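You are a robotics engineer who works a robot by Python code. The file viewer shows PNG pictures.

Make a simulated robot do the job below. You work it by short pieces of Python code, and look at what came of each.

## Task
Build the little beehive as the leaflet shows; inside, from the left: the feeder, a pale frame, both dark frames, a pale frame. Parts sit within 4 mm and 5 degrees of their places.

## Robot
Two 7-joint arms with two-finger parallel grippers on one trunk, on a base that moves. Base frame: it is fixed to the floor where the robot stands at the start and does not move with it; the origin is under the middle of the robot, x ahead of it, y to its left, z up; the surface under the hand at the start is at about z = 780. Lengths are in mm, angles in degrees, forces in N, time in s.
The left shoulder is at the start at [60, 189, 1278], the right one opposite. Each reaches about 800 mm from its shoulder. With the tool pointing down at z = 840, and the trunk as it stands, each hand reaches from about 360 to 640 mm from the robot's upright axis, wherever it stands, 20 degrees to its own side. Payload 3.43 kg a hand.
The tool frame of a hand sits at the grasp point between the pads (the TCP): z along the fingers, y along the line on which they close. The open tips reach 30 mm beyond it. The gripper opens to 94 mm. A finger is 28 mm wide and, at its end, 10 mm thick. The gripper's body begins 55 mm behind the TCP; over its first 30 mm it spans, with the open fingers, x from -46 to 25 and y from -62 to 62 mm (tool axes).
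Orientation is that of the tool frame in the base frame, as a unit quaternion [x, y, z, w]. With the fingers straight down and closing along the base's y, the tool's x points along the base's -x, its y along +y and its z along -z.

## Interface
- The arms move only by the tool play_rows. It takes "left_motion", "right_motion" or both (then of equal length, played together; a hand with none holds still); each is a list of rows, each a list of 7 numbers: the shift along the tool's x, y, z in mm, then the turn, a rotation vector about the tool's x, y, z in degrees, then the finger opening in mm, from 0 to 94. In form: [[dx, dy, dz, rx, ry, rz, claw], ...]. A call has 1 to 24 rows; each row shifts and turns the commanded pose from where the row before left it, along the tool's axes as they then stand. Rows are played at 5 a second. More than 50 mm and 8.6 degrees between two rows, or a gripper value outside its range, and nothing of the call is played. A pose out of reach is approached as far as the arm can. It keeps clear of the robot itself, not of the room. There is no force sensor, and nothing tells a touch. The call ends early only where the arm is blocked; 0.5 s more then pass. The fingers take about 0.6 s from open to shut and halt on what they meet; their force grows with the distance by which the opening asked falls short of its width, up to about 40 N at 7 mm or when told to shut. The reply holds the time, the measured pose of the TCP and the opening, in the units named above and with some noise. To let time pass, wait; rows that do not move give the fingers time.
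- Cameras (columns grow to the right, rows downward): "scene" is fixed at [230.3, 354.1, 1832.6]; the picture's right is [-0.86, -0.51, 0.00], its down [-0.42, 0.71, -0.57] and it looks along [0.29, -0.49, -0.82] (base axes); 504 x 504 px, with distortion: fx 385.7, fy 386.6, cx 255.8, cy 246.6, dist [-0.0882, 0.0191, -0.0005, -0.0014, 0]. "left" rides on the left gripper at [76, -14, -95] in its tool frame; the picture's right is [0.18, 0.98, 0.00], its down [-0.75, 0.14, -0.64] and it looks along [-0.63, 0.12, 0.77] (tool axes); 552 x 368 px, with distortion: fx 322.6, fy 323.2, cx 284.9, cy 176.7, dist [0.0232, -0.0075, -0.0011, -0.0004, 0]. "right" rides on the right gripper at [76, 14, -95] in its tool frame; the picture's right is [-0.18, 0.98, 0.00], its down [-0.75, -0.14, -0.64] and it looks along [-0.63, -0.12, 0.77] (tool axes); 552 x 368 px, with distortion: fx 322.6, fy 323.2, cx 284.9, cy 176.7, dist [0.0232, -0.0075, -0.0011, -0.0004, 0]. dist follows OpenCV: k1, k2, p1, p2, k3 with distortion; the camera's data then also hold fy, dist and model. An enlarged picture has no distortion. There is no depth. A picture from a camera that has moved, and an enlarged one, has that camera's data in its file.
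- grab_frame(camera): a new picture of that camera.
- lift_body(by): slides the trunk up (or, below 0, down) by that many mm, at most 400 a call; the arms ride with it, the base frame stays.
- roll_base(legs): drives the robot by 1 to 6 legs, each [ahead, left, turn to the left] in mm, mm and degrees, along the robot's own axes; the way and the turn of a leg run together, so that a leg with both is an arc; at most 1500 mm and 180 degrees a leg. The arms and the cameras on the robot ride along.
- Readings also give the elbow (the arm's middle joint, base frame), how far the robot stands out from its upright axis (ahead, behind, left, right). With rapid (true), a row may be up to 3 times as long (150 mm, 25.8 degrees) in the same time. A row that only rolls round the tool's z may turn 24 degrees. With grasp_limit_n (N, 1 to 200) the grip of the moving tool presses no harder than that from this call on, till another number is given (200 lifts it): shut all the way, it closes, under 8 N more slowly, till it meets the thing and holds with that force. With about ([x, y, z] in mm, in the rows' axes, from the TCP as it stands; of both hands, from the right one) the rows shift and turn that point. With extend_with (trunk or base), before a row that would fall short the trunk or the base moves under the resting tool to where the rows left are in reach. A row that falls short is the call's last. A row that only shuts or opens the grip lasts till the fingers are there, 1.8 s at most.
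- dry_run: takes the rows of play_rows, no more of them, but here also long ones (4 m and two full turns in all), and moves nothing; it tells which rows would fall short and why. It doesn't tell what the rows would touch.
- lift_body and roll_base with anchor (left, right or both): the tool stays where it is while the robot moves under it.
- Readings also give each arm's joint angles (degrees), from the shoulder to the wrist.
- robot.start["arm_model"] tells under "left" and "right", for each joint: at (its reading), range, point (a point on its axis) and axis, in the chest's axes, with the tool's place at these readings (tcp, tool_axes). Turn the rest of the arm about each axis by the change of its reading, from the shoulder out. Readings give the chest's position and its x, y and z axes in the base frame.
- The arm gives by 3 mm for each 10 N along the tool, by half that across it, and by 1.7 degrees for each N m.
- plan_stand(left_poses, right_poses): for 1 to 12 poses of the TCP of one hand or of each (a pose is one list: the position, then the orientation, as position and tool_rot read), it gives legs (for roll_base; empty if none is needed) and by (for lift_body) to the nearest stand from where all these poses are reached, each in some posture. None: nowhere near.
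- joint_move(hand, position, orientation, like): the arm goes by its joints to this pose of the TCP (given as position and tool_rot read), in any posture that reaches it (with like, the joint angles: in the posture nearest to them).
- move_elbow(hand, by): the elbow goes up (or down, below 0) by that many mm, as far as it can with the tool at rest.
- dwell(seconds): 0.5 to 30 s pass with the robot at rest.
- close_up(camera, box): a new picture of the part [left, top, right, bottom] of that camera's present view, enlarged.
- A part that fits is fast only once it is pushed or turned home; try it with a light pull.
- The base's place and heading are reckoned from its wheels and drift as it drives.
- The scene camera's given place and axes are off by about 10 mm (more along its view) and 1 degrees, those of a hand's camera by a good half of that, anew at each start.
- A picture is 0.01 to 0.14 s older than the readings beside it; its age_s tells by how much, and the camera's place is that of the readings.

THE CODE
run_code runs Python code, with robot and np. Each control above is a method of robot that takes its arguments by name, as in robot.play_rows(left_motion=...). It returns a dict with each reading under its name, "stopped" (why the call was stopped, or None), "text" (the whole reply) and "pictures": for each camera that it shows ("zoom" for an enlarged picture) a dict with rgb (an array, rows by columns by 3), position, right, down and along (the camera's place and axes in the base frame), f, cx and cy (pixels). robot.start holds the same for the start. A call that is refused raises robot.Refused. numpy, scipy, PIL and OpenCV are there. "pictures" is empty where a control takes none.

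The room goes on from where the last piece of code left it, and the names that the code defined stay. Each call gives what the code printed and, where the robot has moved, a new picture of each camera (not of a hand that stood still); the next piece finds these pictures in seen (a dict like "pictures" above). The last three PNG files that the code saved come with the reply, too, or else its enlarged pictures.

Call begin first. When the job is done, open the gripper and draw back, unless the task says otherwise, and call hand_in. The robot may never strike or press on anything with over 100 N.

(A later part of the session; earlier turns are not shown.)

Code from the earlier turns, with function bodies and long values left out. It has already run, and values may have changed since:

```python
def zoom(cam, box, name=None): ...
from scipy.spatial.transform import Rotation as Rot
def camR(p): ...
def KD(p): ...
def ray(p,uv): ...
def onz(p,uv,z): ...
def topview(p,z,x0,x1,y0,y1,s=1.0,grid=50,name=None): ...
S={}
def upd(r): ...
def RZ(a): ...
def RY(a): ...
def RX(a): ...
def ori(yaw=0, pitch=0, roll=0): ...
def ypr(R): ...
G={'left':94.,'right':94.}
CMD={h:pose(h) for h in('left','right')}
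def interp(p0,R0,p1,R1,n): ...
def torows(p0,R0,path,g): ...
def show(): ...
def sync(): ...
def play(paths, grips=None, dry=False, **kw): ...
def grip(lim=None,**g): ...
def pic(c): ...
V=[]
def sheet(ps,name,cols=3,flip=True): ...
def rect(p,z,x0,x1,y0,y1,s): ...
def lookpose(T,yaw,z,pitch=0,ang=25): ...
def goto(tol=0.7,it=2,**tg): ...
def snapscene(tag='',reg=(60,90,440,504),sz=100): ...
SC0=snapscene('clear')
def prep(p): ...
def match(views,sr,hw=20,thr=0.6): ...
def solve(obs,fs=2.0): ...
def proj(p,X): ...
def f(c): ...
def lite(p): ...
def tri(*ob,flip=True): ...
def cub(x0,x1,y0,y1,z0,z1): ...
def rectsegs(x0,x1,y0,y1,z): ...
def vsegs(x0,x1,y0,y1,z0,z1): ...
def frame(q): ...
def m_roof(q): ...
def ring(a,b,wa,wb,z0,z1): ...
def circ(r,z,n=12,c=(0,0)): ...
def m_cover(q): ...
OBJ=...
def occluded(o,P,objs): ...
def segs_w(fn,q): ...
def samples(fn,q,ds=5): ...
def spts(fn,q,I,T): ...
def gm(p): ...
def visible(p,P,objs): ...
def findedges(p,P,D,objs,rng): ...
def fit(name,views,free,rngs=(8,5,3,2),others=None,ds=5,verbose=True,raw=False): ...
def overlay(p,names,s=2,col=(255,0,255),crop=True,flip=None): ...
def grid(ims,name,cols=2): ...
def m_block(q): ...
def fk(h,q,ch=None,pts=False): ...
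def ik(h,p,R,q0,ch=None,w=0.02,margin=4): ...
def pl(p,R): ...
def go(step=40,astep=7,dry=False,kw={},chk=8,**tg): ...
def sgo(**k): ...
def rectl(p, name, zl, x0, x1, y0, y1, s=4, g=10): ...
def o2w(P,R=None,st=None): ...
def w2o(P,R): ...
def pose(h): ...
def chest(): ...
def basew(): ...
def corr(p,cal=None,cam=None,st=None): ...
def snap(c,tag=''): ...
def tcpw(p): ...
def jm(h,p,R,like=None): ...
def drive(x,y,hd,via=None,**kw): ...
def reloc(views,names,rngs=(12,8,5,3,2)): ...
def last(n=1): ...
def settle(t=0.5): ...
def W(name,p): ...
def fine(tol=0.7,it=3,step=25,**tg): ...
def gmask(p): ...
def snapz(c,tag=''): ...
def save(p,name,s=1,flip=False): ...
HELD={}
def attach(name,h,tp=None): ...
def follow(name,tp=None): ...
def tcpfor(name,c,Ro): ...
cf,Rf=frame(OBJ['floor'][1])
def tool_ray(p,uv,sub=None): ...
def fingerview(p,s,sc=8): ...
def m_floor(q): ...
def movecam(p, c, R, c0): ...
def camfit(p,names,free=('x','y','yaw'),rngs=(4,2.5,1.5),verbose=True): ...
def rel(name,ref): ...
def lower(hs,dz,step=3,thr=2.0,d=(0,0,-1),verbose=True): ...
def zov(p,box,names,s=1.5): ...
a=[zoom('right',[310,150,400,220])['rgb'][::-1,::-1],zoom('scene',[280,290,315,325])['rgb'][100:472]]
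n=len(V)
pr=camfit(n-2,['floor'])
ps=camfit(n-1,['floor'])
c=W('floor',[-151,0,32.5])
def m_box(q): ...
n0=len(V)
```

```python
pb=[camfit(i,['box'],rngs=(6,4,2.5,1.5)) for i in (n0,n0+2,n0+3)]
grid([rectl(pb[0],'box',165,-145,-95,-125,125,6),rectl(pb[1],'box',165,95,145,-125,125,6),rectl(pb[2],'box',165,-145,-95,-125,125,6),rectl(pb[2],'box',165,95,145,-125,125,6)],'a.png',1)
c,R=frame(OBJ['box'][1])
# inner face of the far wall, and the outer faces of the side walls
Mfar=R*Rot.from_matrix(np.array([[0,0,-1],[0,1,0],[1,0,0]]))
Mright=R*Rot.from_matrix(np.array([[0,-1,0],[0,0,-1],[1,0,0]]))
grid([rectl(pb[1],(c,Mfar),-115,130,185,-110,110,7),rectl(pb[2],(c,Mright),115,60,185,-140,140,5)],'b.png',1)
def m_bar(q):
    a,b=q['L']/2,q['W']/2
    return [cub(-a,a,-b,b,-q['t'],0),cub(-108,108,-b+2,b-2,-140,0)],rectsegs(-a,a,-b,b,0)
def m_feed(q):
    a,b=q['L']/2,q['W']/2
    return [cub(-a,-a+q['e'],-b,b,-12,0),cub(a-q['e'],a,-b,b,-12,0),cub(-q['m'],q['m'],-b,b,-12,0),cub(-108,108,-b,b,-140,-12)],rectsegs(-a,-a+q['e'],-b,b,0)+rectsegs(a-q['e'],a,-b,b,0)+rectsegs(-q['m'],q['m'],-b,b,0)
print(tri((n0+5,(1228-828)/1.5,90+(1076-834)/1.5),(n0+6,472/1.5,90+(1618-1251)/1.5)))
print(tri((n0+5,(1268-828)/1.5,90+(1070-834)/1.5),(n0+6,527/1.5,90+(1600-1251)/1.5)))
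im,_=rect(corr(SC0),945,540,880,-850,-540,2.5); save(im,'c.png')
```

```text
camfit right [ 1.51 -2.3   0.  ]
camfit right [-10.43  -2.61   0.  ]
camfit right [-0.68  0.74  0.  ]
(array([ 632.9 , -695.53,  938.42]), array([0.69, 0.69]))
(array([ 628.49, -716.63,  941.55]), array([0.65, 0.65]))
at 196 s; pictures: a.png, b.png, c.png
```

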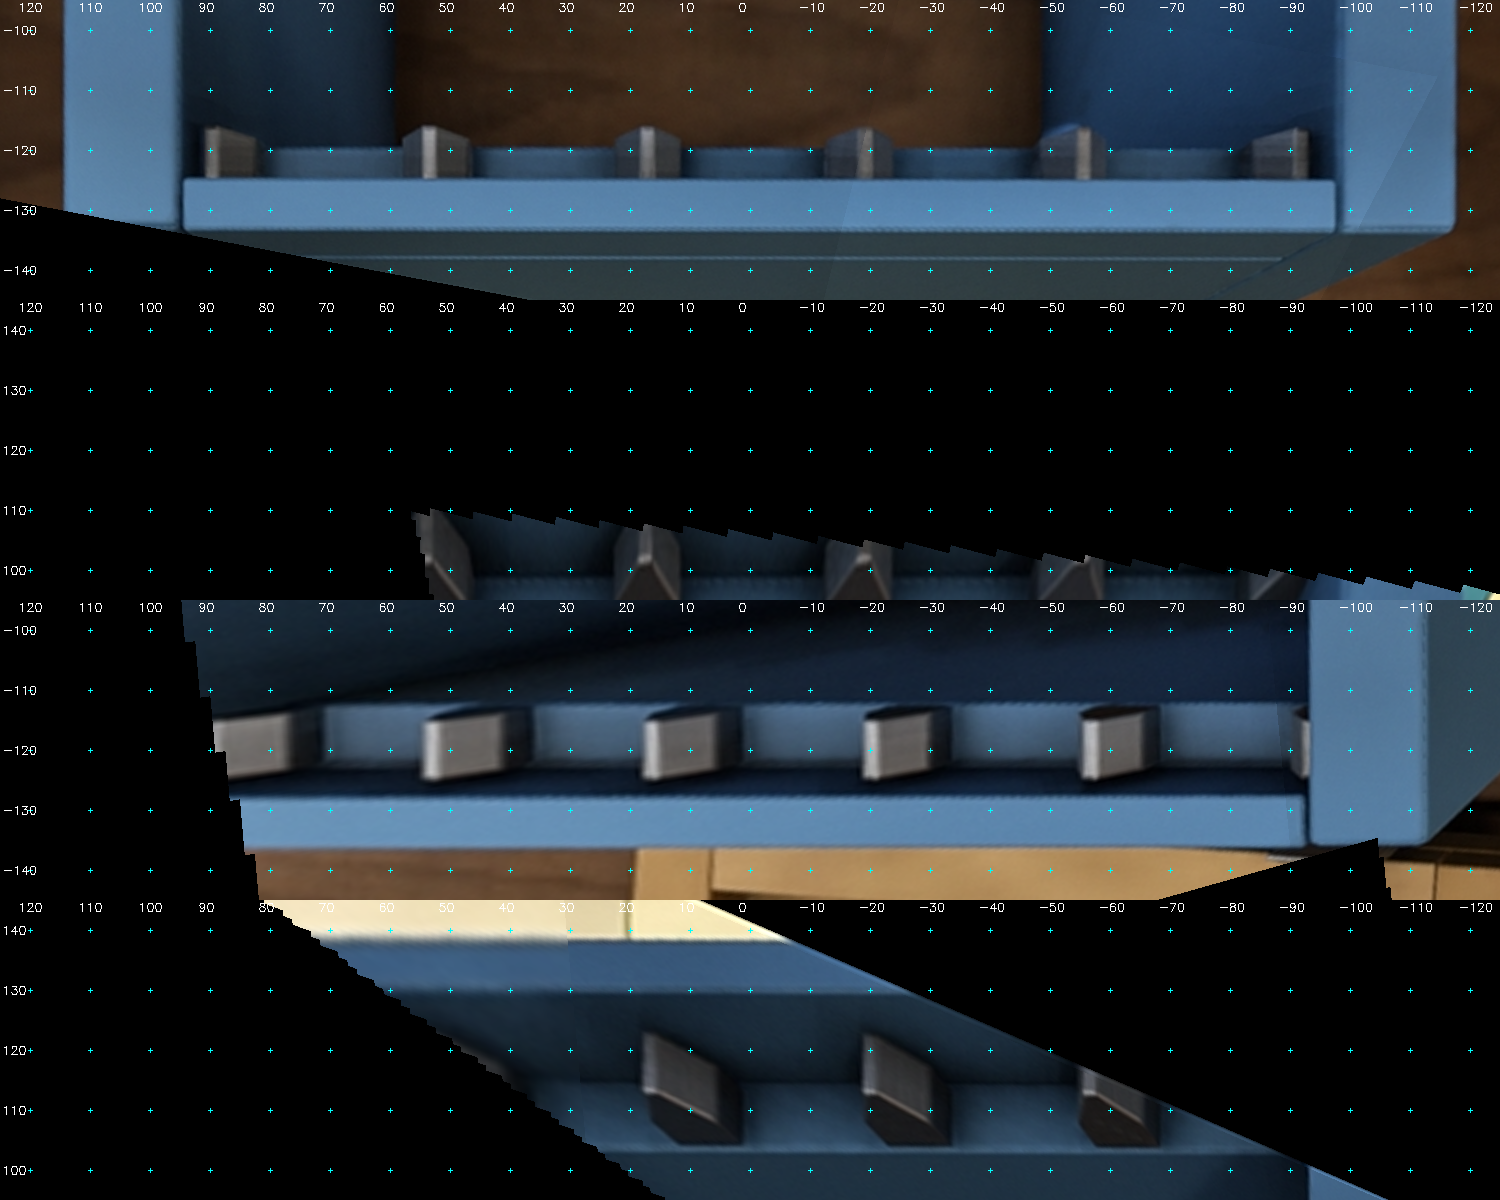

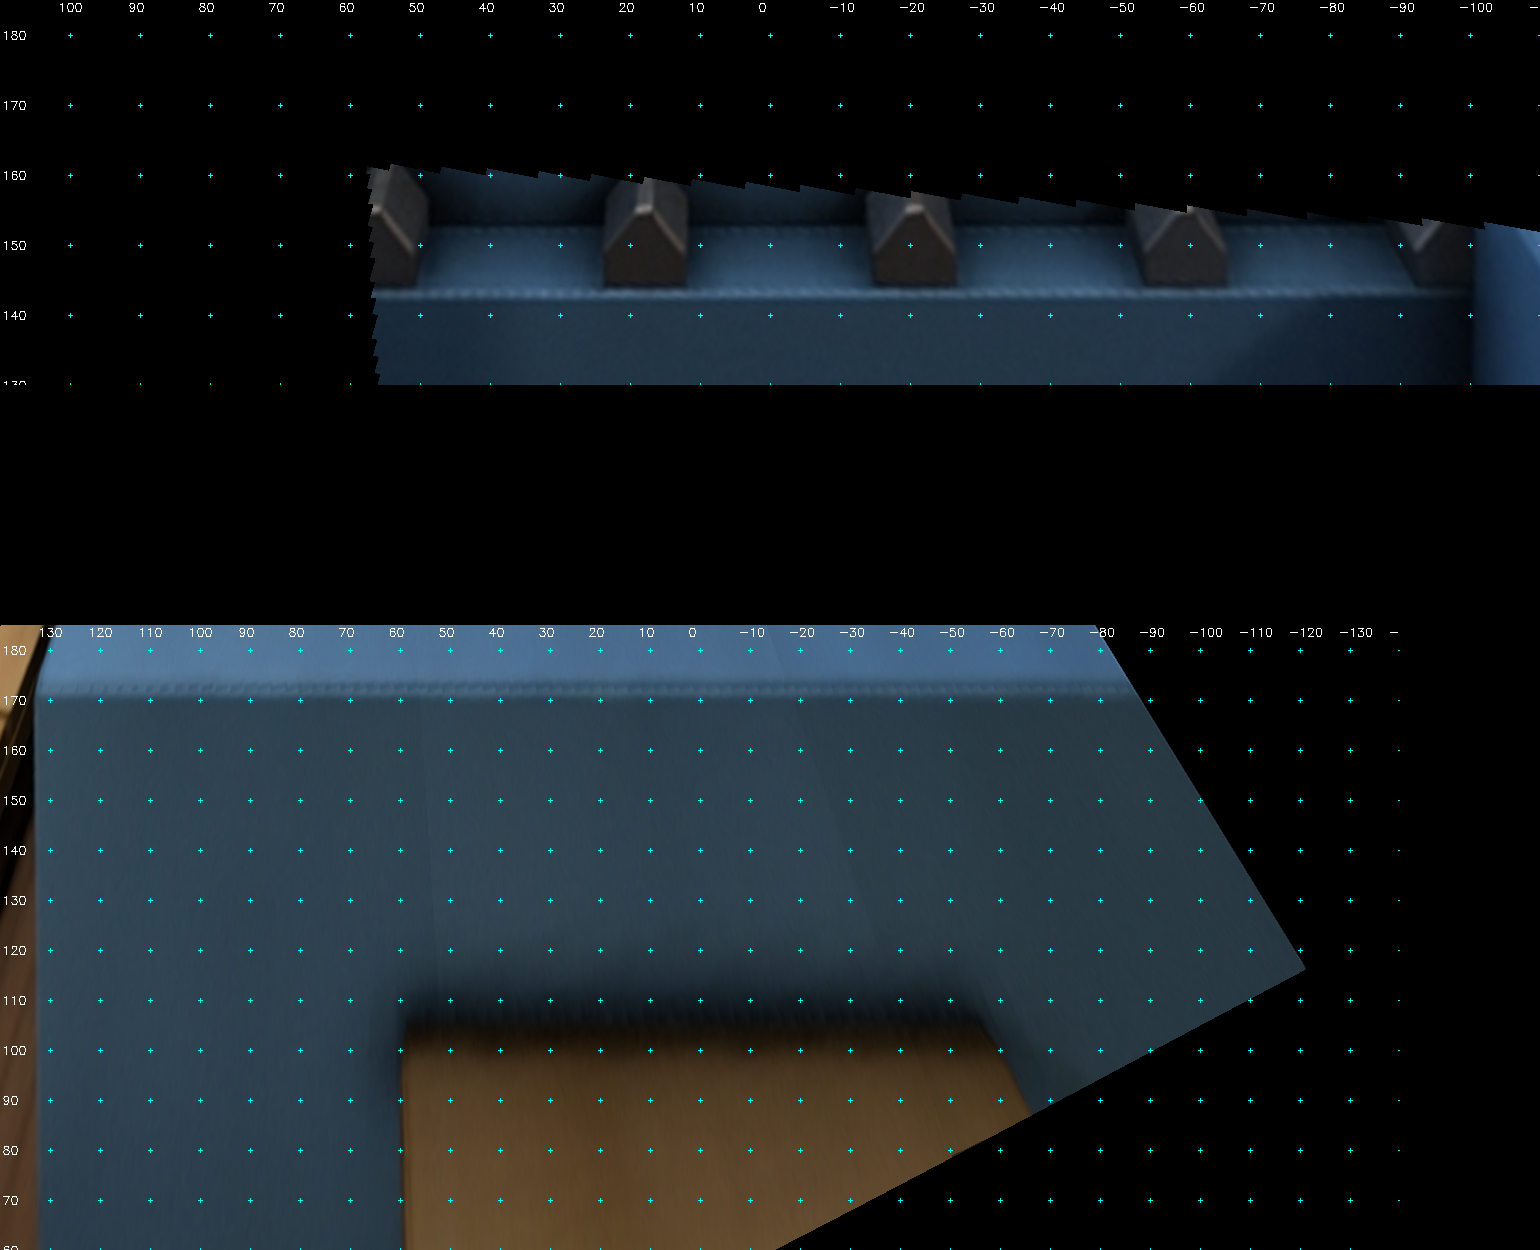

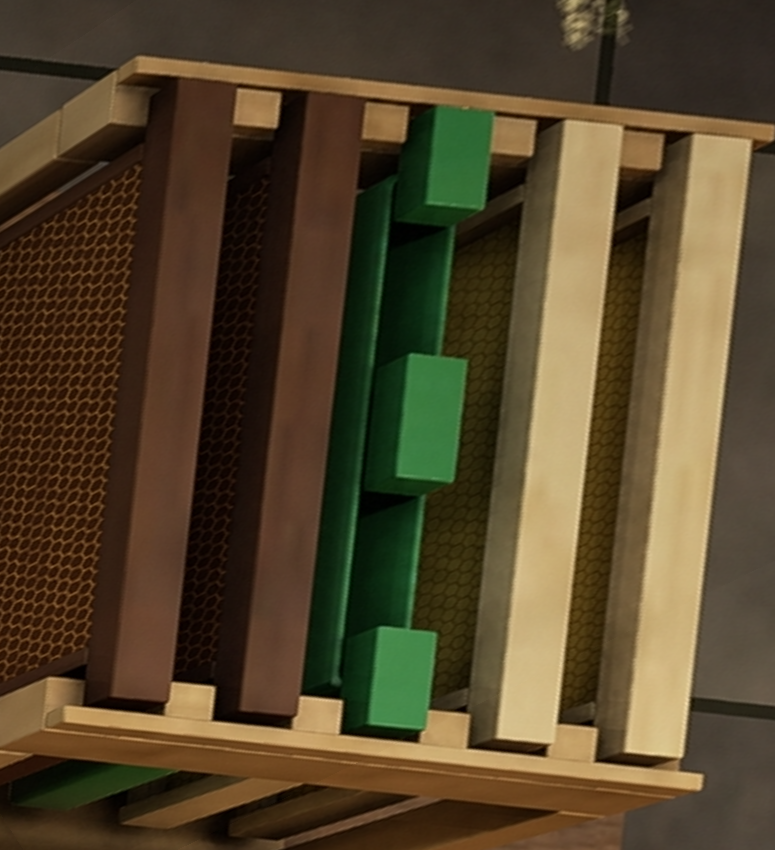

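```python
OBJ['box'][1].update(we=8.5)
FR0=n0
Rx=ori(OBJ['box'][1]['yaw'])
sgo(right=([660,-520,1060],Rx))
sgo(left=(W('box',[-60,115,260]),Rx),right=(W('box',[-60,-115,260]),Rx))
grip(left=56,right=56)
sgo(left=(W('box',[-70,105,225]),Rx),right=(W('box',[-70,-105,225]),Rx)); settle()
snapz('left');snapz('right'); n=len(V)
q0=dict(OBJ['box'][1]); BX={}
for h,i in(('left',n-2),('right',n-1)):
    OBJ['box']=(m_box,dict(q0)); BX[h]=fit('box',[i],['x','y','yaw'],rngs=(6,4,2.5,1.5))
OBJ['box']=(m_box,dict(q0))
grid([overlay(i,['box'],1.5) for i in last(2)],'a.png'); show()
```

```text
box {'x': 808.7, 'y': -327.2, 'z': 778.7, 'yaw': -6.3, 'L': 270.0, 'W': 230.0, 'h': 170.0, 'w': 20.0, 'we': 8.5}
   [(57, 0.2)]
box {'x': 810.8, 'y': -326.7, 'z': 778.7, 'yaw': -6.3, 'L': 270.0, 'W': 230.0, 'h': 170.0, 'w': 20.0, 'we': 8.5}
   [(67, 0.3)]
left [ 751.2 -217.3 1002.3] [-6.25 -0.23 -0.01] g 56.1 j [-10.3, 57.0, -3.5, 99.4, 0.2, 27.3, 10.6] err [ 0.9 -0.9 -1.4]
right [ 726.4 -426.4 1003.9] [-5.91 -0.12  0.11] g 56.2 j [-11.7, 55.9, -1.2, 97.4, 0.1, 27.9, 10.9] err [-1.1 -1.3  0.2]
t 202.7 base [248.9, -273.7, -7.4] chest [250.3, -273.9, 1281.2]
at 203 s; pictures: scene, right, left, a.png
```

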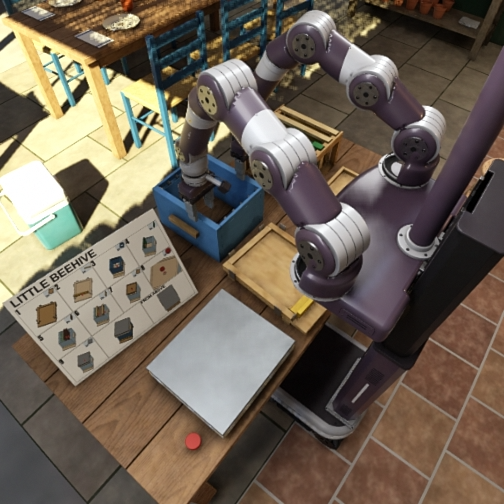

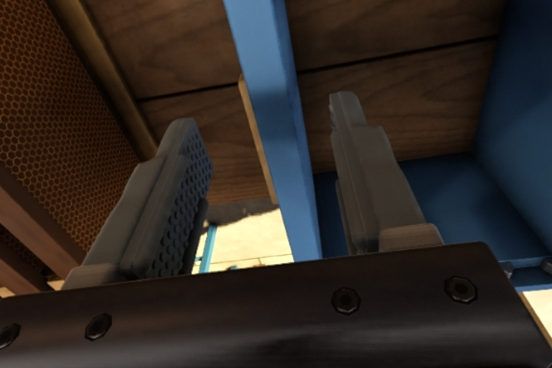

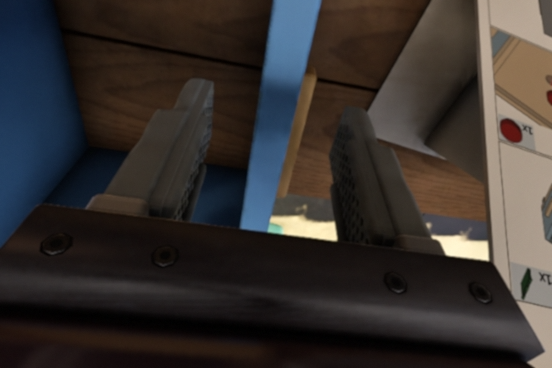

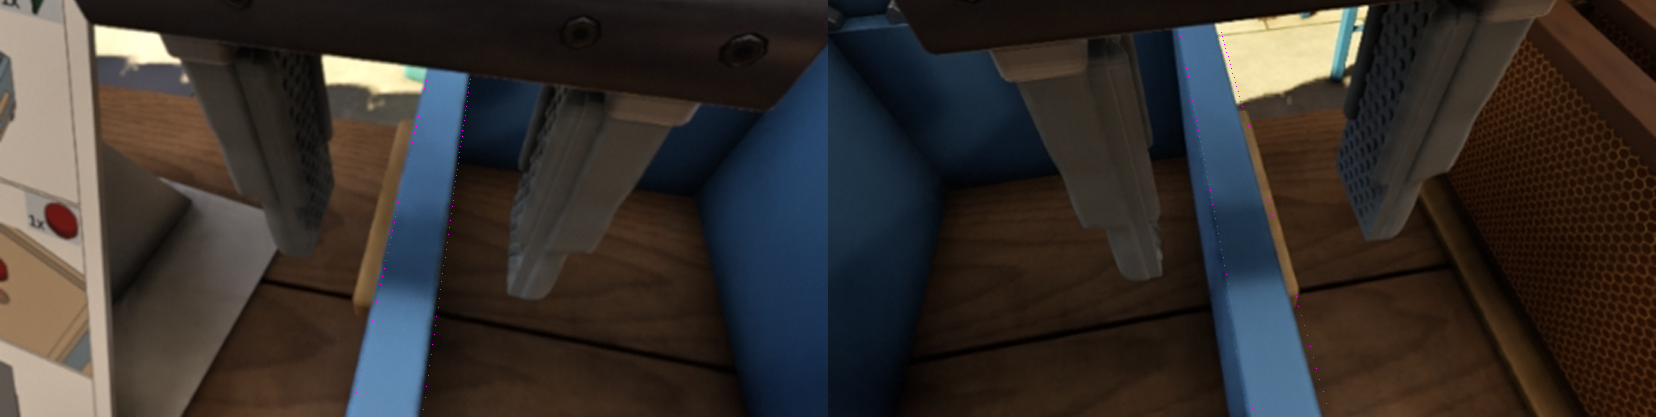

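```python
OBJ['box'][1].update(x=808.7,y=-326.9)
sgo(left=(W('box',[0,105,225]),Rx),right=(W('box',[0,-105,225]),Rx),step=25)
fine(left=(W('box',[0,105,157]),Rx),right=(W('box',[0,-105,157]),Rx),it=2,step=15)
snapz('left');snapz('right')
grip(left=0,right=0,lim=200); settle(); show()
grid([overlay(i,['box'],1.5) for i in last(2)],'a.png')
```

```text
fine 1 {'left': (array([-0.51,  0.53, -0.38]), array([-0.12, -0.11,  0.01])), 'right': (array([-0.23, -0.13, -1.18]), array([-0.12, -0.11, -0.33]))}
left [ 819.4 -222.2  935.3] [-6.03  0.12 -0.11] g 24.1 j [-8.7, 75.9, -5.8, 73.8, 0.0, 35.8, 9.2] err [-0.2 -0.2  0. ]
right [ 798.5 -431.   935.2] [-6.14 -0.11 -0.01] g 24.3 j [-10.4, 76.2, -4.3, 70.5, -0.1, 37.5, 9.9] err [1.5 0.4 0.7]
t 208.2 base [248.9, -273.7, -7.4] chest [250.2, -274.8, 1280.2]
at 208 s; pictures: scene, right, left, a.png
```

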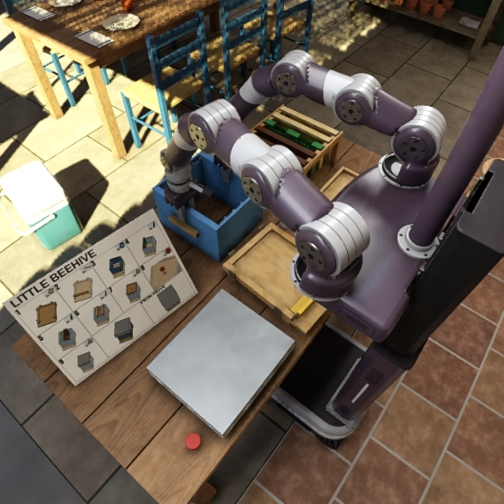

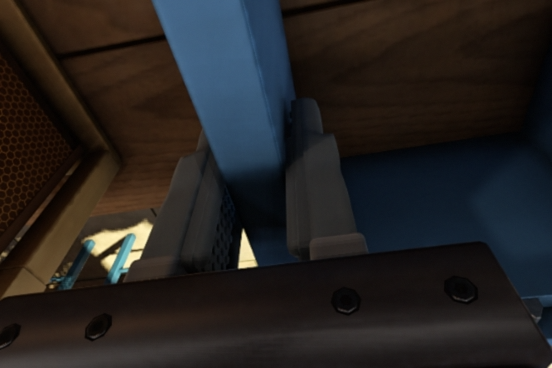

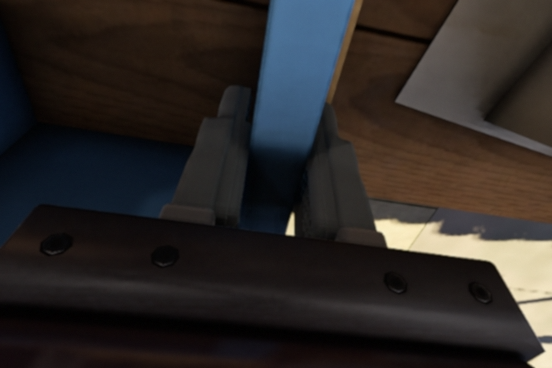

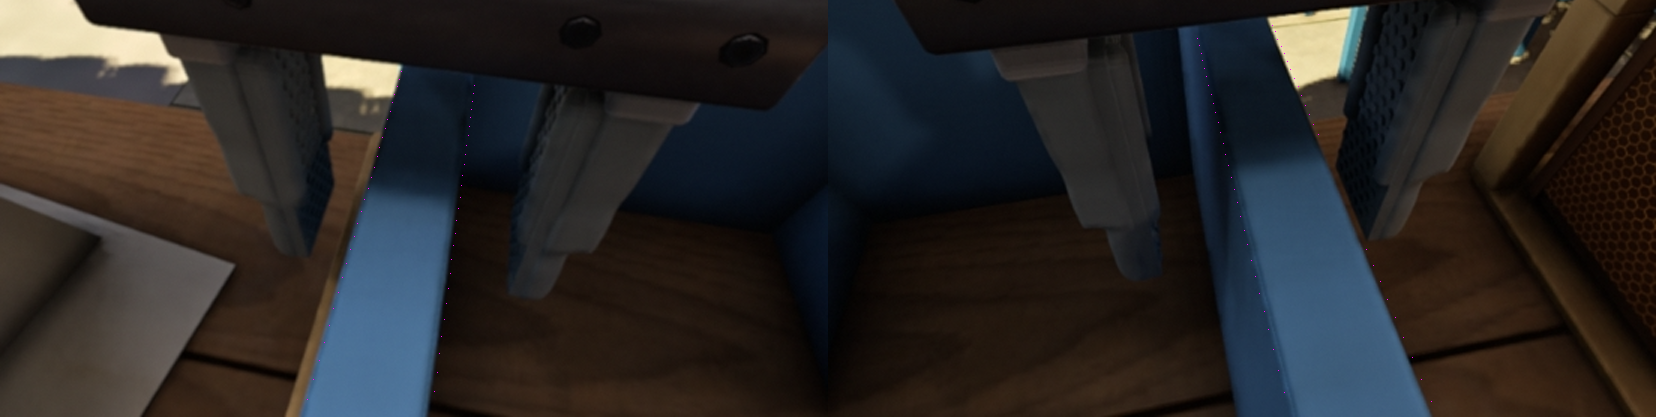

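```python
TW={}
def hold2(name,meas=True):
    if meas: sync()
    c,R=frame(OBJ[name][1]); TW.clear(); TW.update(name=name,c=c,R=R,rel={h:(R.inv().apply(CMD[h][0]-c),R.inv()*CMD[h][1]) for h in('left','right')})
def path2(c,R,step=20,astep=3):
    n=max(1,int(np.ceil(np.linalg.norm(c-TW['c'])/step)),int(np.ceil(np.degrees((TW['R'].inv()*R).magnitude())/astep)))
    pa=interp(TW['c'],TW['R'],c,R,n)
    return {h:[(Ro.apply(TW['rel'][h][0])+co,Ro*TW['rel'][h][1]) for co,Ro in pa] for h in TW['rel']}
def move2(c=None,R=None,d=None,step=20,astep=3,check=True):
    c=TW['c'] if c is None else np.array(c,float); R=TW['R'] if R is None else R
    if d is not None: c=c+d
    if check:
        pa=path2(c,R,step,astep); n=len(pa['left']); idx=sorted(set(np.linspace(0,n-1,min(n,24)).round().astype(int)))
        r=robot.dry_run(**{h+'_motion':torows(*CMD[h],[pa[h][i] for i in idx],G[h]) for h in pa})
        if not r['text'].startswith('every row'): print(r['text']); raise RuntimeError('reach')
    r=play(path2(c,R,step,astep)); TW.update(c=c,R=R); st2()
    if 'out of reach' in r['text']: print(r['text']); raise RuntimeError('short')
def st2():
    print('cmd',TW['c'].round(1),*[(h[0],(pose(h)[0]-CMD[h][0]).round(1),np.degrees((pose(h)[1]*CMD[h][1].inv()).as_rotvec()).round(1),S[h+'_grip_width']) for h in('left','right')],'dist',round(np.linalg.norm(pose('left')[0]-pose('right')[0]),1))
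def obj2():
    # where the held thing is, by both measured hands
    cs=[];Rs=[]
    for h in('left','right'):
        p,R=pose(h); Ro=R*TW['rel'][h][1].inv(); cs.append(p); Rs.append(Ro)
    Rm=Rot.concatenate(Rs).mean(); l,r=TW['rel']['left'][0],TW['rel']['right'][0]
    a=Rm.apply(l-r); b=cs[0]-cs[1]; ax=np.cross(a,b)/np.linalg.norm(a)/np.linalg.norm(b); Rm=Rot.from_rotvec(ax)*Rm
    c=(cs[0]+cs[1])/2-Rm.apply((l+r)/2); e=Rm.as_euler('ZYX',degrees=True)
    OBJ[TW['name']][1].update(x=c[0],y=c[1],z=c[2],yaw=e[0],ry=e[1],rx=e[2])
hold2('box')
a=[pic('left')['rgb'],pic('right')['rgb'],zoom('scene',[180,210,260,270])['rgb']]
move2(d=[0,0,14],step=5); settle(2); st2()
grid(a+[pic('left')['rgb'],pic('right')['rgb'],zoom('scene',[180,210,260,270])['rgb']],'a.png',3)
```

```text
cmd [ 808.7 -326.9  792.7] ('l', array([ 2.1, -1.2, -2.4]), array([ 0. ,  0.1, -0. ]), 24.1) ('r', array([ 1.3, -1.1, -3. ]), array([0. , 0.2, 0. ]), 24.3) dist 209.8
cmd [ 808.7 -326.9  792.7] ('l', array([ 2.4, -1.1, -2. ]), array([-0., -0.,  0.]), 24.1) ('r', array([ 1.7, -0.9, -2.7]), array([0. , 0.1, 0. ]), 24.3) dist 209.7
at 211 s; pictures: scene, right, left, a.png
```

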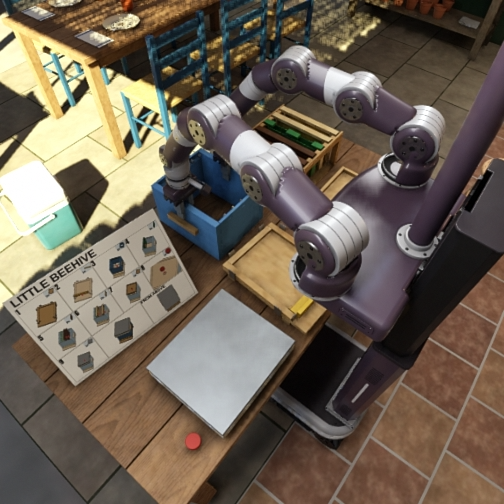

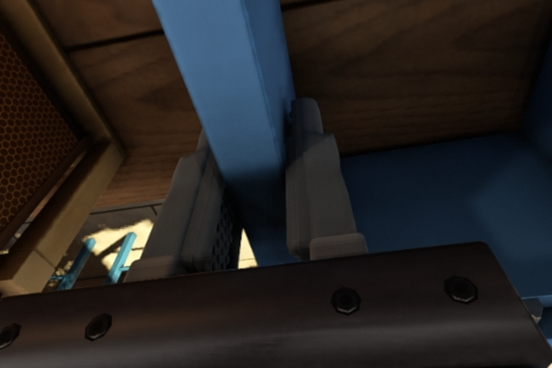

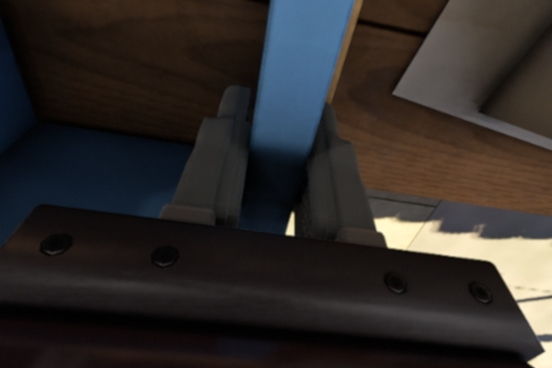

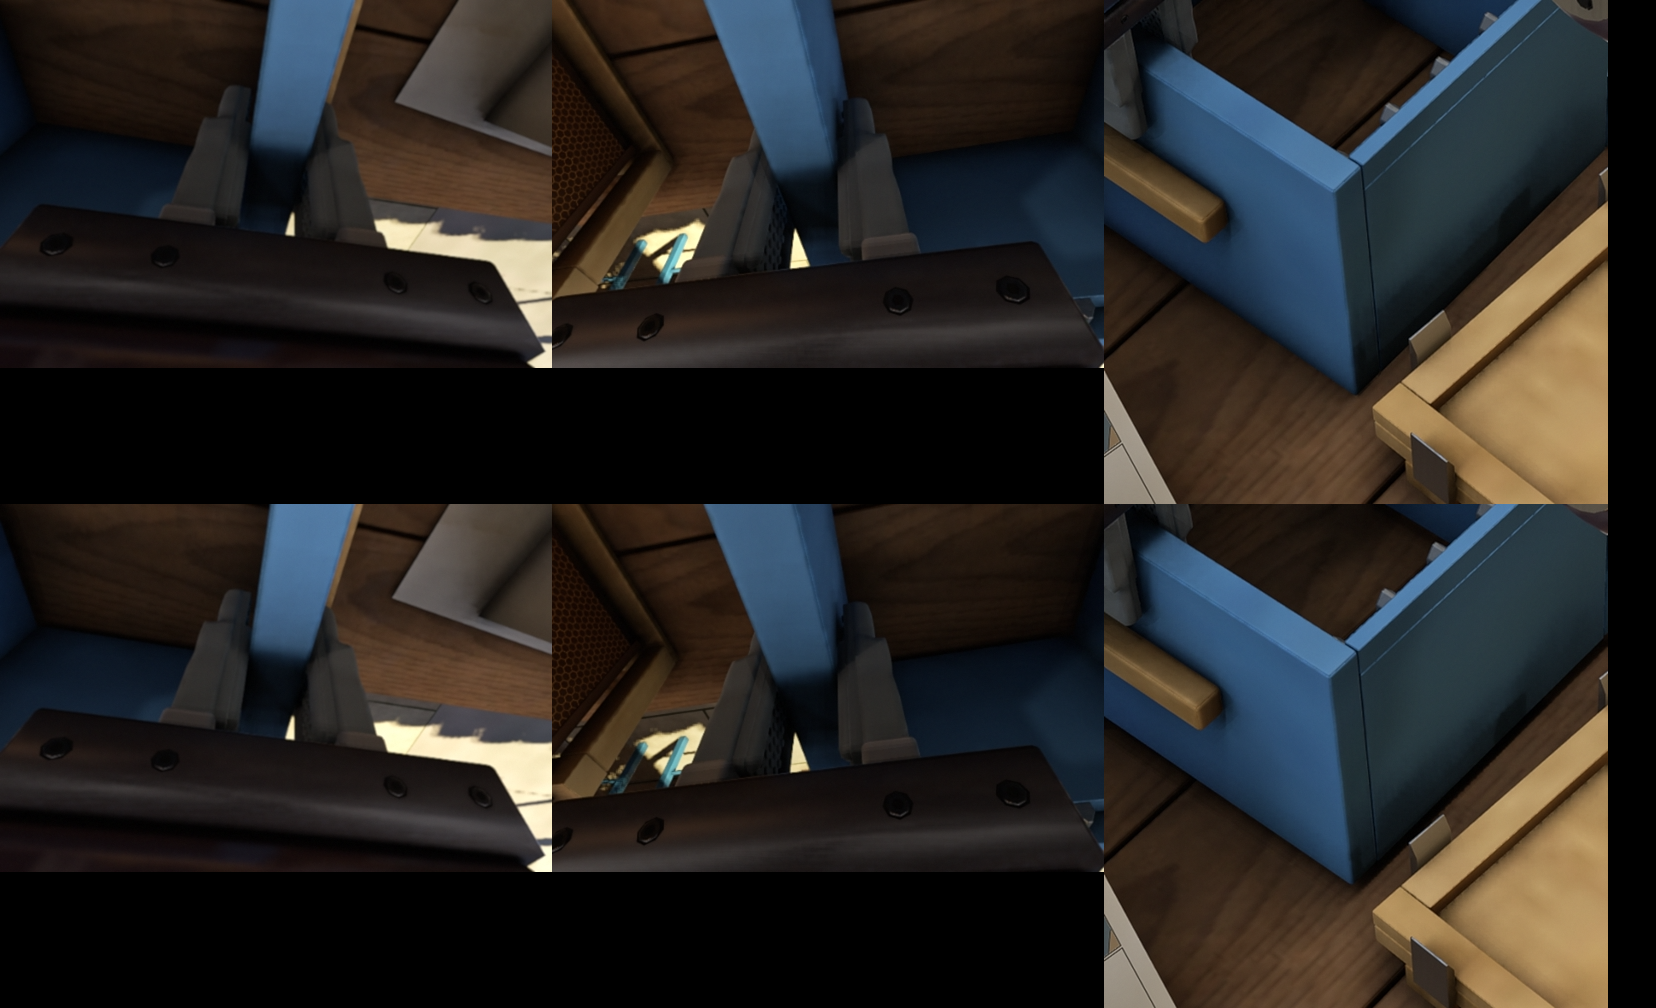

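```python
move2(d=[0,0,76],step=15)
b=basew(); c=np.r_[b[:2],0]+RZ(b[2]).apply([430,0,0]); c[2]=TW['c'][2]
move2(c=c,R=RZ(b[2]),step=15)
obj2(); print(OBJ['box'][1])
relb={h:TW['rel'][h] for h in TW['rel']}
def drive2(x,y,hd):
    b0=basew(); cmd={h:CMD[h] for h in CMD}
    drive(x,y,hd); b1=basew(); Rz=RZ(b1[2]-b0[2])
    T=lambda p:Rz.apply(p-np.r_[b0[:2],0])+np.r_[b1[:2],0]
    for h in cmd: CMD[h]=(T(cmd[h][0]),Rz*cmd[h][1])
    TW.update(c=T(TW['c']),R=Rz*TW['R']); st2()
t=W('floor',[-430,0,0]); drive2(t[0],t[1],-10.2); settle()
obj2(); print(rel('box','floor'))
```

```text
cmd [ 808.7 -326.9  868.7] ('l', array([ 0.5, -0.2,  2.6]), array([ 0.1, -0. ,  0.1]), 24.1) ('r', array([-0.8,  0.4,  0.8]), array([0.1, 0.1, 0.1]), 24.3) dist 209.4
cmd [ 679.2 -320.8  868.7] ('l', array([ 0.7, -1.4,  2.5]), array([0.1, 0.1, 0.1]), 24.1) ('r', array([-0.9, -0.9,  0.1]), array([ 0.1, -0.2,  0.1]), 24.3) dist 209.5
{'x': np.float64(679.4858189218868), 'y': np.float64(-320.18740579365806), 'z': np.float64(869.9868095309891), 'yaw': np.float64(-7.320668615927134), 'L': 270, 'W': 230, 'h': 170, 'w': 20, 'we': 8.5, 'ry': np.float64(-0.04136827653552737), 'rx': np.float64(0.6568014359471107)}
base [  79.22 -188.71  -10.09] [479.0, 258.0, 268.0, 267.0]
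cmd [ 502.6 -264.   868.7] ('l', array([ 2.5, -2.1,  2. ]), array([ 0.1, -0. , -0.4]), 24.1) ('r', array([-1.3, -3.3,  1.5]), array([ 0.1, -0.1, -0.2]), 24.3) dist 211.7
(array([-0.9 , -2.09, 92.05]), array([-0.88, -0.05,  0.14]))
at 219 s; pictures: scene, right, left
```

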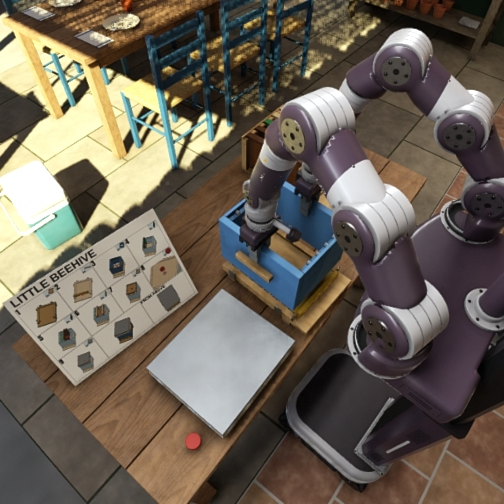

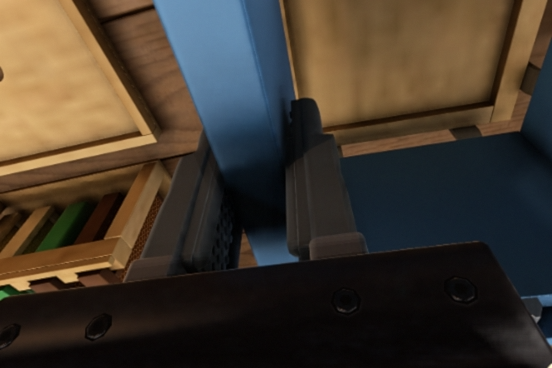

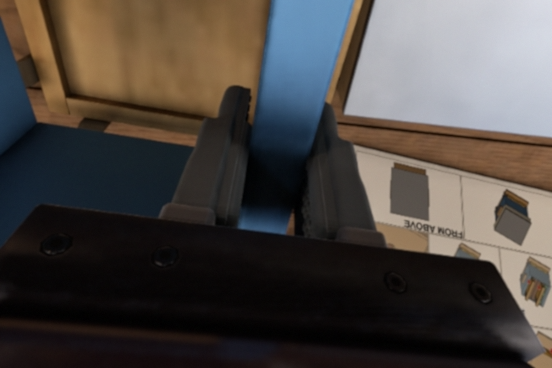

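```python
def m_box(q):
    a,b,h,w,we=q['L']/2,q['W']/2,q['h'],q['w'],q['we']
    C=ring(a,b,we,w,0,h)+ring(a,b,20,w,0,h-17)+[cub(-60,60,b,b+18,87,105),cub(-60,60,-b-18,-b,87,105)]
    return C,rectsegs(-a,a,-b,b,h)+rectsegs(-a+we,a-we,-b+w,b-w,h)+rectsegs(-a,a,-b,b,0)+rectsegs(-a+20,a-20,-b+w,b-w,0)+vsegs(-a,a,-b,b,0,h)
OBJ['box']=(m_box,OBJ['box'][1])
move2(d=[0,0,-22],step=8); settle()
def boxcheck():
    obj2(); print('kin',rel('box','floor'))
    snapz('left');snapz('right'); s=snapscene(reg=(210,170,360,340),sz=84); n=len(V)
    ps=camfit(n-1,['floor','roof'])
    pl_=camfit(n-3,['floor']); pr=camfit(n-2,['floor'])
    q0=dict(OBJ['box'][1])
    fit('box',[ps],['x','y','yaw'],rngs=(5,3,2)); print('scene',rel('box','floor'))
    fit('box',[pl_,pr],['x','y','yaw'],rngs=(4,3,2)); print('hands',rel('box','floor'))
    fit('box',[ps,pl_,pr],['x','y','yaw','z','rx','ry'],rngs=(4,3,2)); print('all',rel('box','floor'))
    grid([overlay(pl_,['box','floor'],1.5),overlay(pr,['box','floor'],1.5)],'a.png')
    grid([zov(ps,[215,245,255,285],['box','floor'],1),zov(ps,[272,285,312,325],['box','floor'],1),zov(ps,[315,250,355,290],['box','floor'],1)],'b.png',3)
boxcheck()
```

```text
cmd [ 502.6 -264.   846.7] ('l', array([ 4.3, -3.6,  2.6]), array([ 0. ,  0.1, -0.4]), 24.1) ('r', array([ 0.9, -3.5,  1.1]), array([ 0.1, -0.1, -0.4]), 24.3) dist 210.4
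kin (array([ 1.  , -1.72, 69.95]), array([-0.81,  0.  ,  0.35]))
camfit scene [-0.98  0.42  0.  ]
camfit left [-0.47  1.64  0.  ]
camfit right [2.25 0.28 0.  ]
box {'x': 504.1, 'y': -264.4, 'z': 848.6, 'yaw': -9.6, 'L': 270.0, 'W': 230.0, 'h': 170.0, 'w': 20.0, 'we': 8.5, 'ry': 0.0, 'rx': 0.4}
   [(465, 0.8)]
scene (array([-0.21,  0.18, 69.95]), array([0.59, 0.  , 0.35]))
box {'x': 505.5, 'y': -265.7, 'z': 848.6, 'yaw': -11.0, 'L': 270.0, 'W': 230.0, 'h': 170.0, 'w': 20.0, 'we': 8.5, 'ry': 0.0, 'rx': 0.4}
   [(44, 0.6), (63, 0.4)]
hands (array([ 1.42, -0.82, 69.95]), array([-0.8 ,  0.  ,  0.35]))
box {'x': 504.7, 'y': -266.8, 'z': 848.3, 'yaw': -9.7, 'L': 270.0, 'W': 230.0, 'h': 170.0, 'w': 20.0, 'we': 8.5, 'ry': -0.3, 'rx': -0.3}
   [(474, 0.3), (43, 0.2), (61, 0.4)]
all (array([ 0.82, -2.03, 69.64]), array([ 0.48, -0.32, -0.33]))
at 221 s; pictures: scene, right, left, a.png, b.png
```

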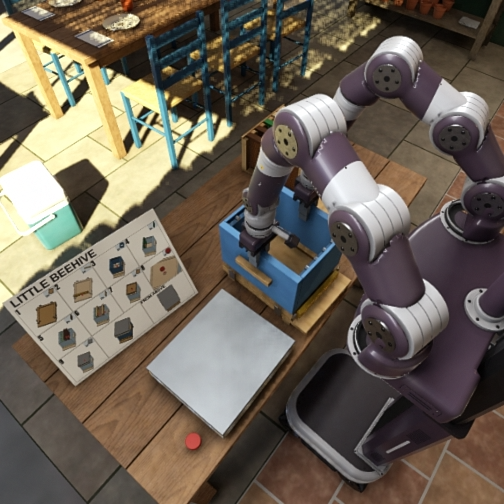

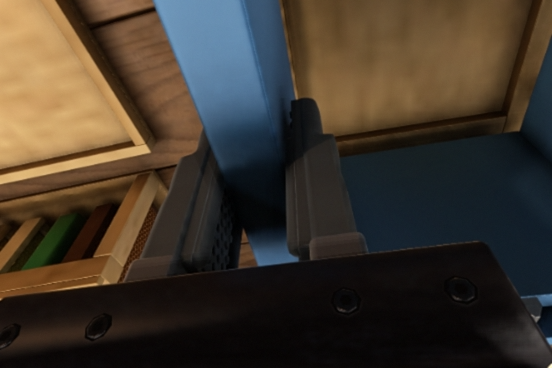

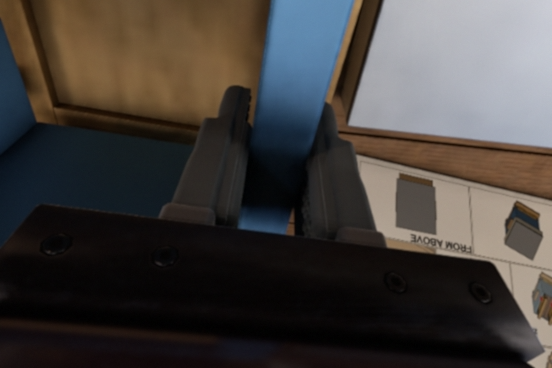

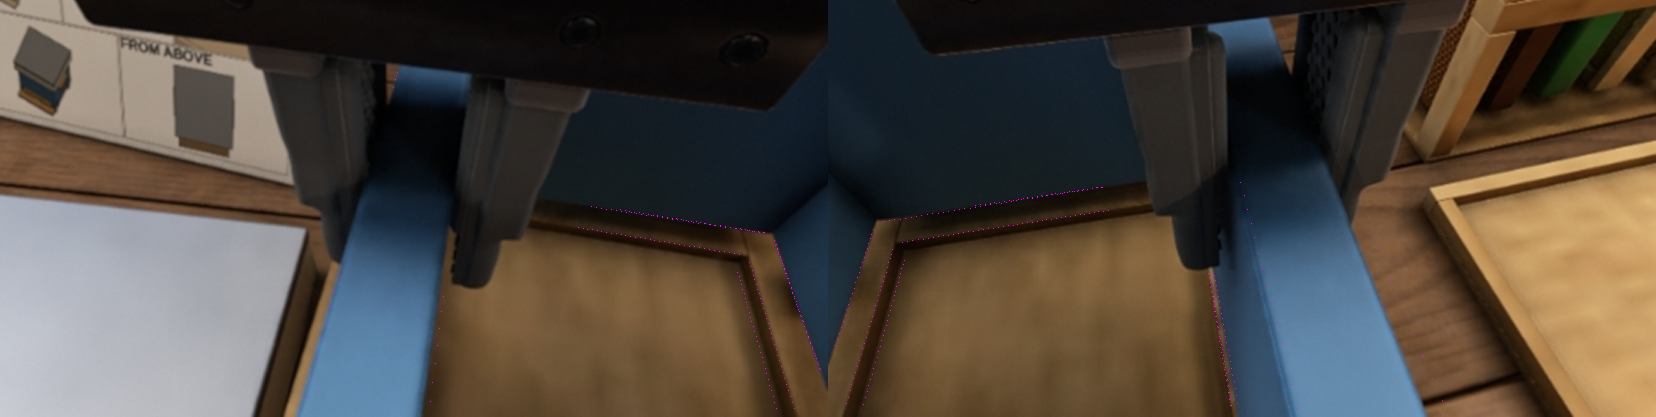

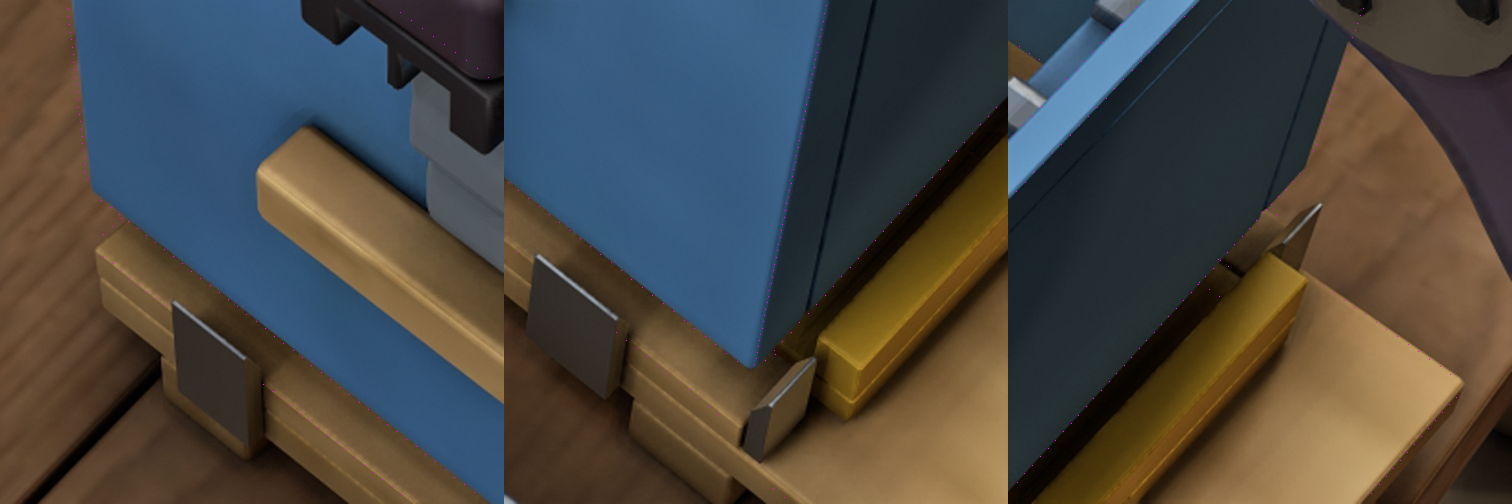

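```python
move2(d=Rf.apply([0,1.2,-12]),step=4); obj2(); print(rel('box','floor'))
move2(d=[0,0,-8],step=3); obj2(); print(rel('box','floor'))
move2(d=[0,0,-5],step=3); obj2(); print(rel('box','floor'))
grid([zoom('scene',b)['rgb'] for b in([215,245,255,285],[272,285,312,325],[315,250,355,290])],'b.png',3)
```

```text
cmd [ 502.8 -262.8  834.7] ('l', array([ 2.5, -2.8,  1.7]), array([ 0.2,  0.1, -0.3]), 24.1) ('r', array([ 0.8, -3.3,  1.6]), array([-0. ,  0. , -0.2]), 24.3) dist 210.6
(array([ 0.18, -1.1 , 57.65]), array([-0.33,  0.07,  0.03]))
cmd [ 502.8 -262.8  826.7] ('l', array([ 3.8, -3.6,  3. ]), array([ 0.3, -0. , -0.4]), 24.1) ('r', array([-1.2, -3.3,  1.3]), array([ 0.1,  0.2, -0.3]), 24.3) dist 210.4
(array([-0.27, -0.41, 50.15]), array([-1.25,  0.14,  0.46]))
cmd [ 502.8 -262.8  821.7] ('l', array([ 2.1, -2.4,  5.5]), array([ 0. , -0. , -0.5]), 24.1) ('r', array([ 0.6, -3.1,  4.7]), array([ 0. ,  0.1, -0.3]), 24.3) dist 210.8
(array([-0.14, -0.35, 48.1 ]), array([-0.26,  0.06,  0.22]))
at 223 s; pictures: scene, right, left, b.png
```

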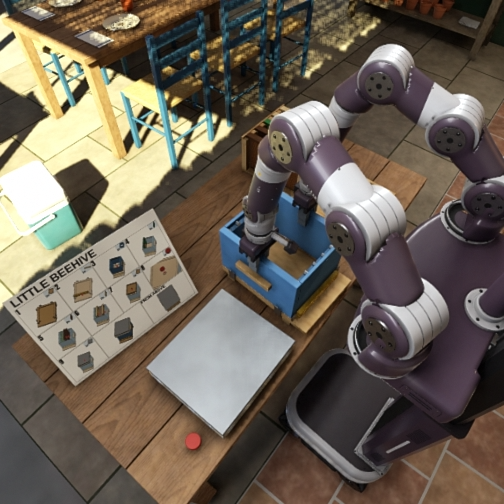

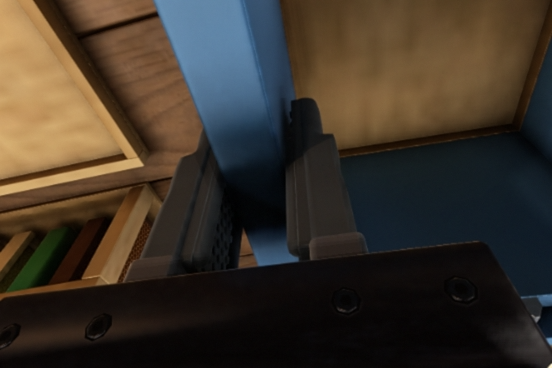

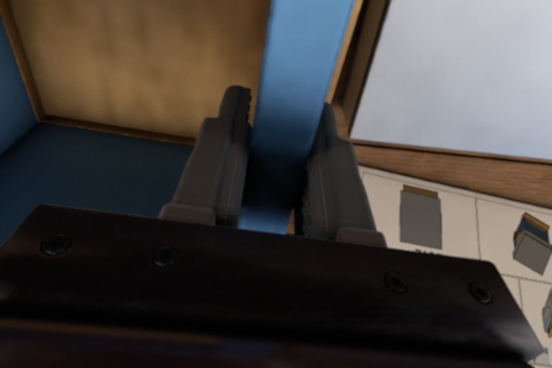

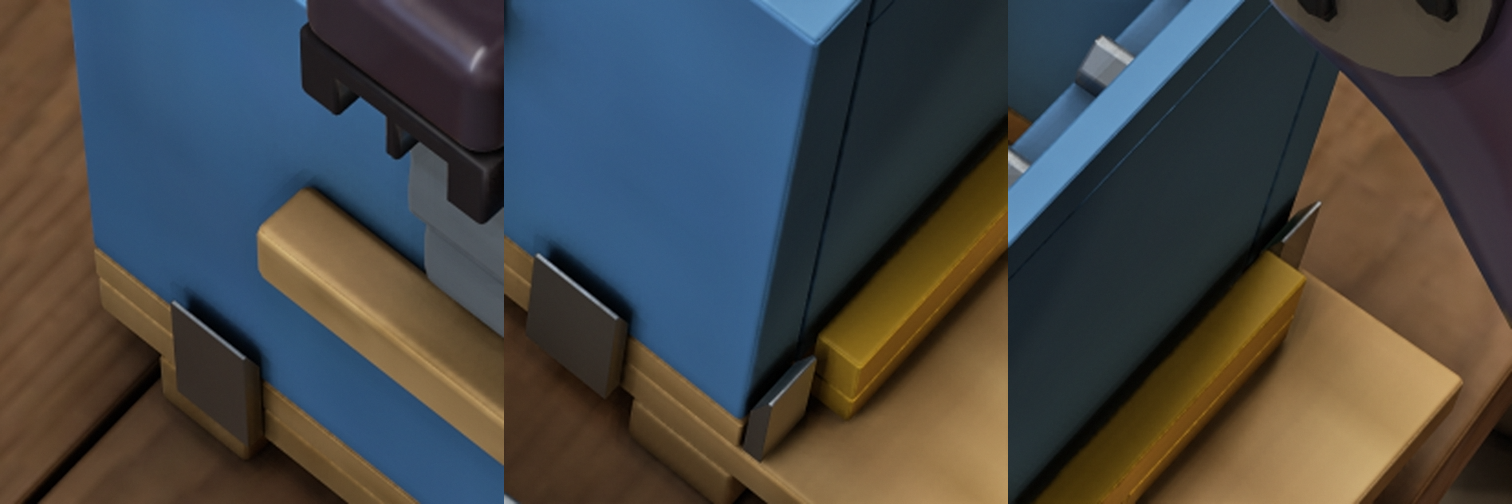

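```python
grip(left=50,right=50); settle(); sync()
go(left=(CMD['left'][0]+[0,0,90],None),right=(CMD['right'][0]+[0,0,90],None),step=20)
grip(left=94,right=94)
sgo(left=([420,30,1090],ori(-50)),right=([400,-300,1150],ori(-5))); settle()
c=W('floor',[0,0,46.2]); OBJ['box'][1].update(x=c[0],y=c[1],z=c[2],yaw=-10.2,rx=0,ry=0)
snapz('left');snapz('right'); s=snapscene(reg=(210,170,360,340),sz=84); n=len(V)
ps=camfit(n-1,['floor','roof'])
fit('box',[ps],['x','y','yaw','z','rx','ry'],rngs=(3,2)); print('scene',rel('box','floor'))
grid([overlay(i,['box','floor'],1.5) for i in(n-3,n-2)],'a.png')
grid([zoom('scene',b)['rgb'] for b in([215,245,255,285],[272,285,312,325],[315,250,355,290])],'b.png',3)
```

```text
camfit scene [-1.17  1.51  0.  ]
box {'x': 505.9, 'y': -266.5, 'z': 821.6, 'yaw': -9.8, 'L': 270.0, 'W': 230.0, 'h': 170.0, 'w': 20.0, 'we': 8.5, 'ry': -0.5, 'rx': -0.2}
   [(328, 0.2)]
scene (array([ 1.89, -1.61, 42.94]), array([ 0.44, -0.48, -0.19]))
at 231 s; pictures: scene, right, left, a.png, b.png
```

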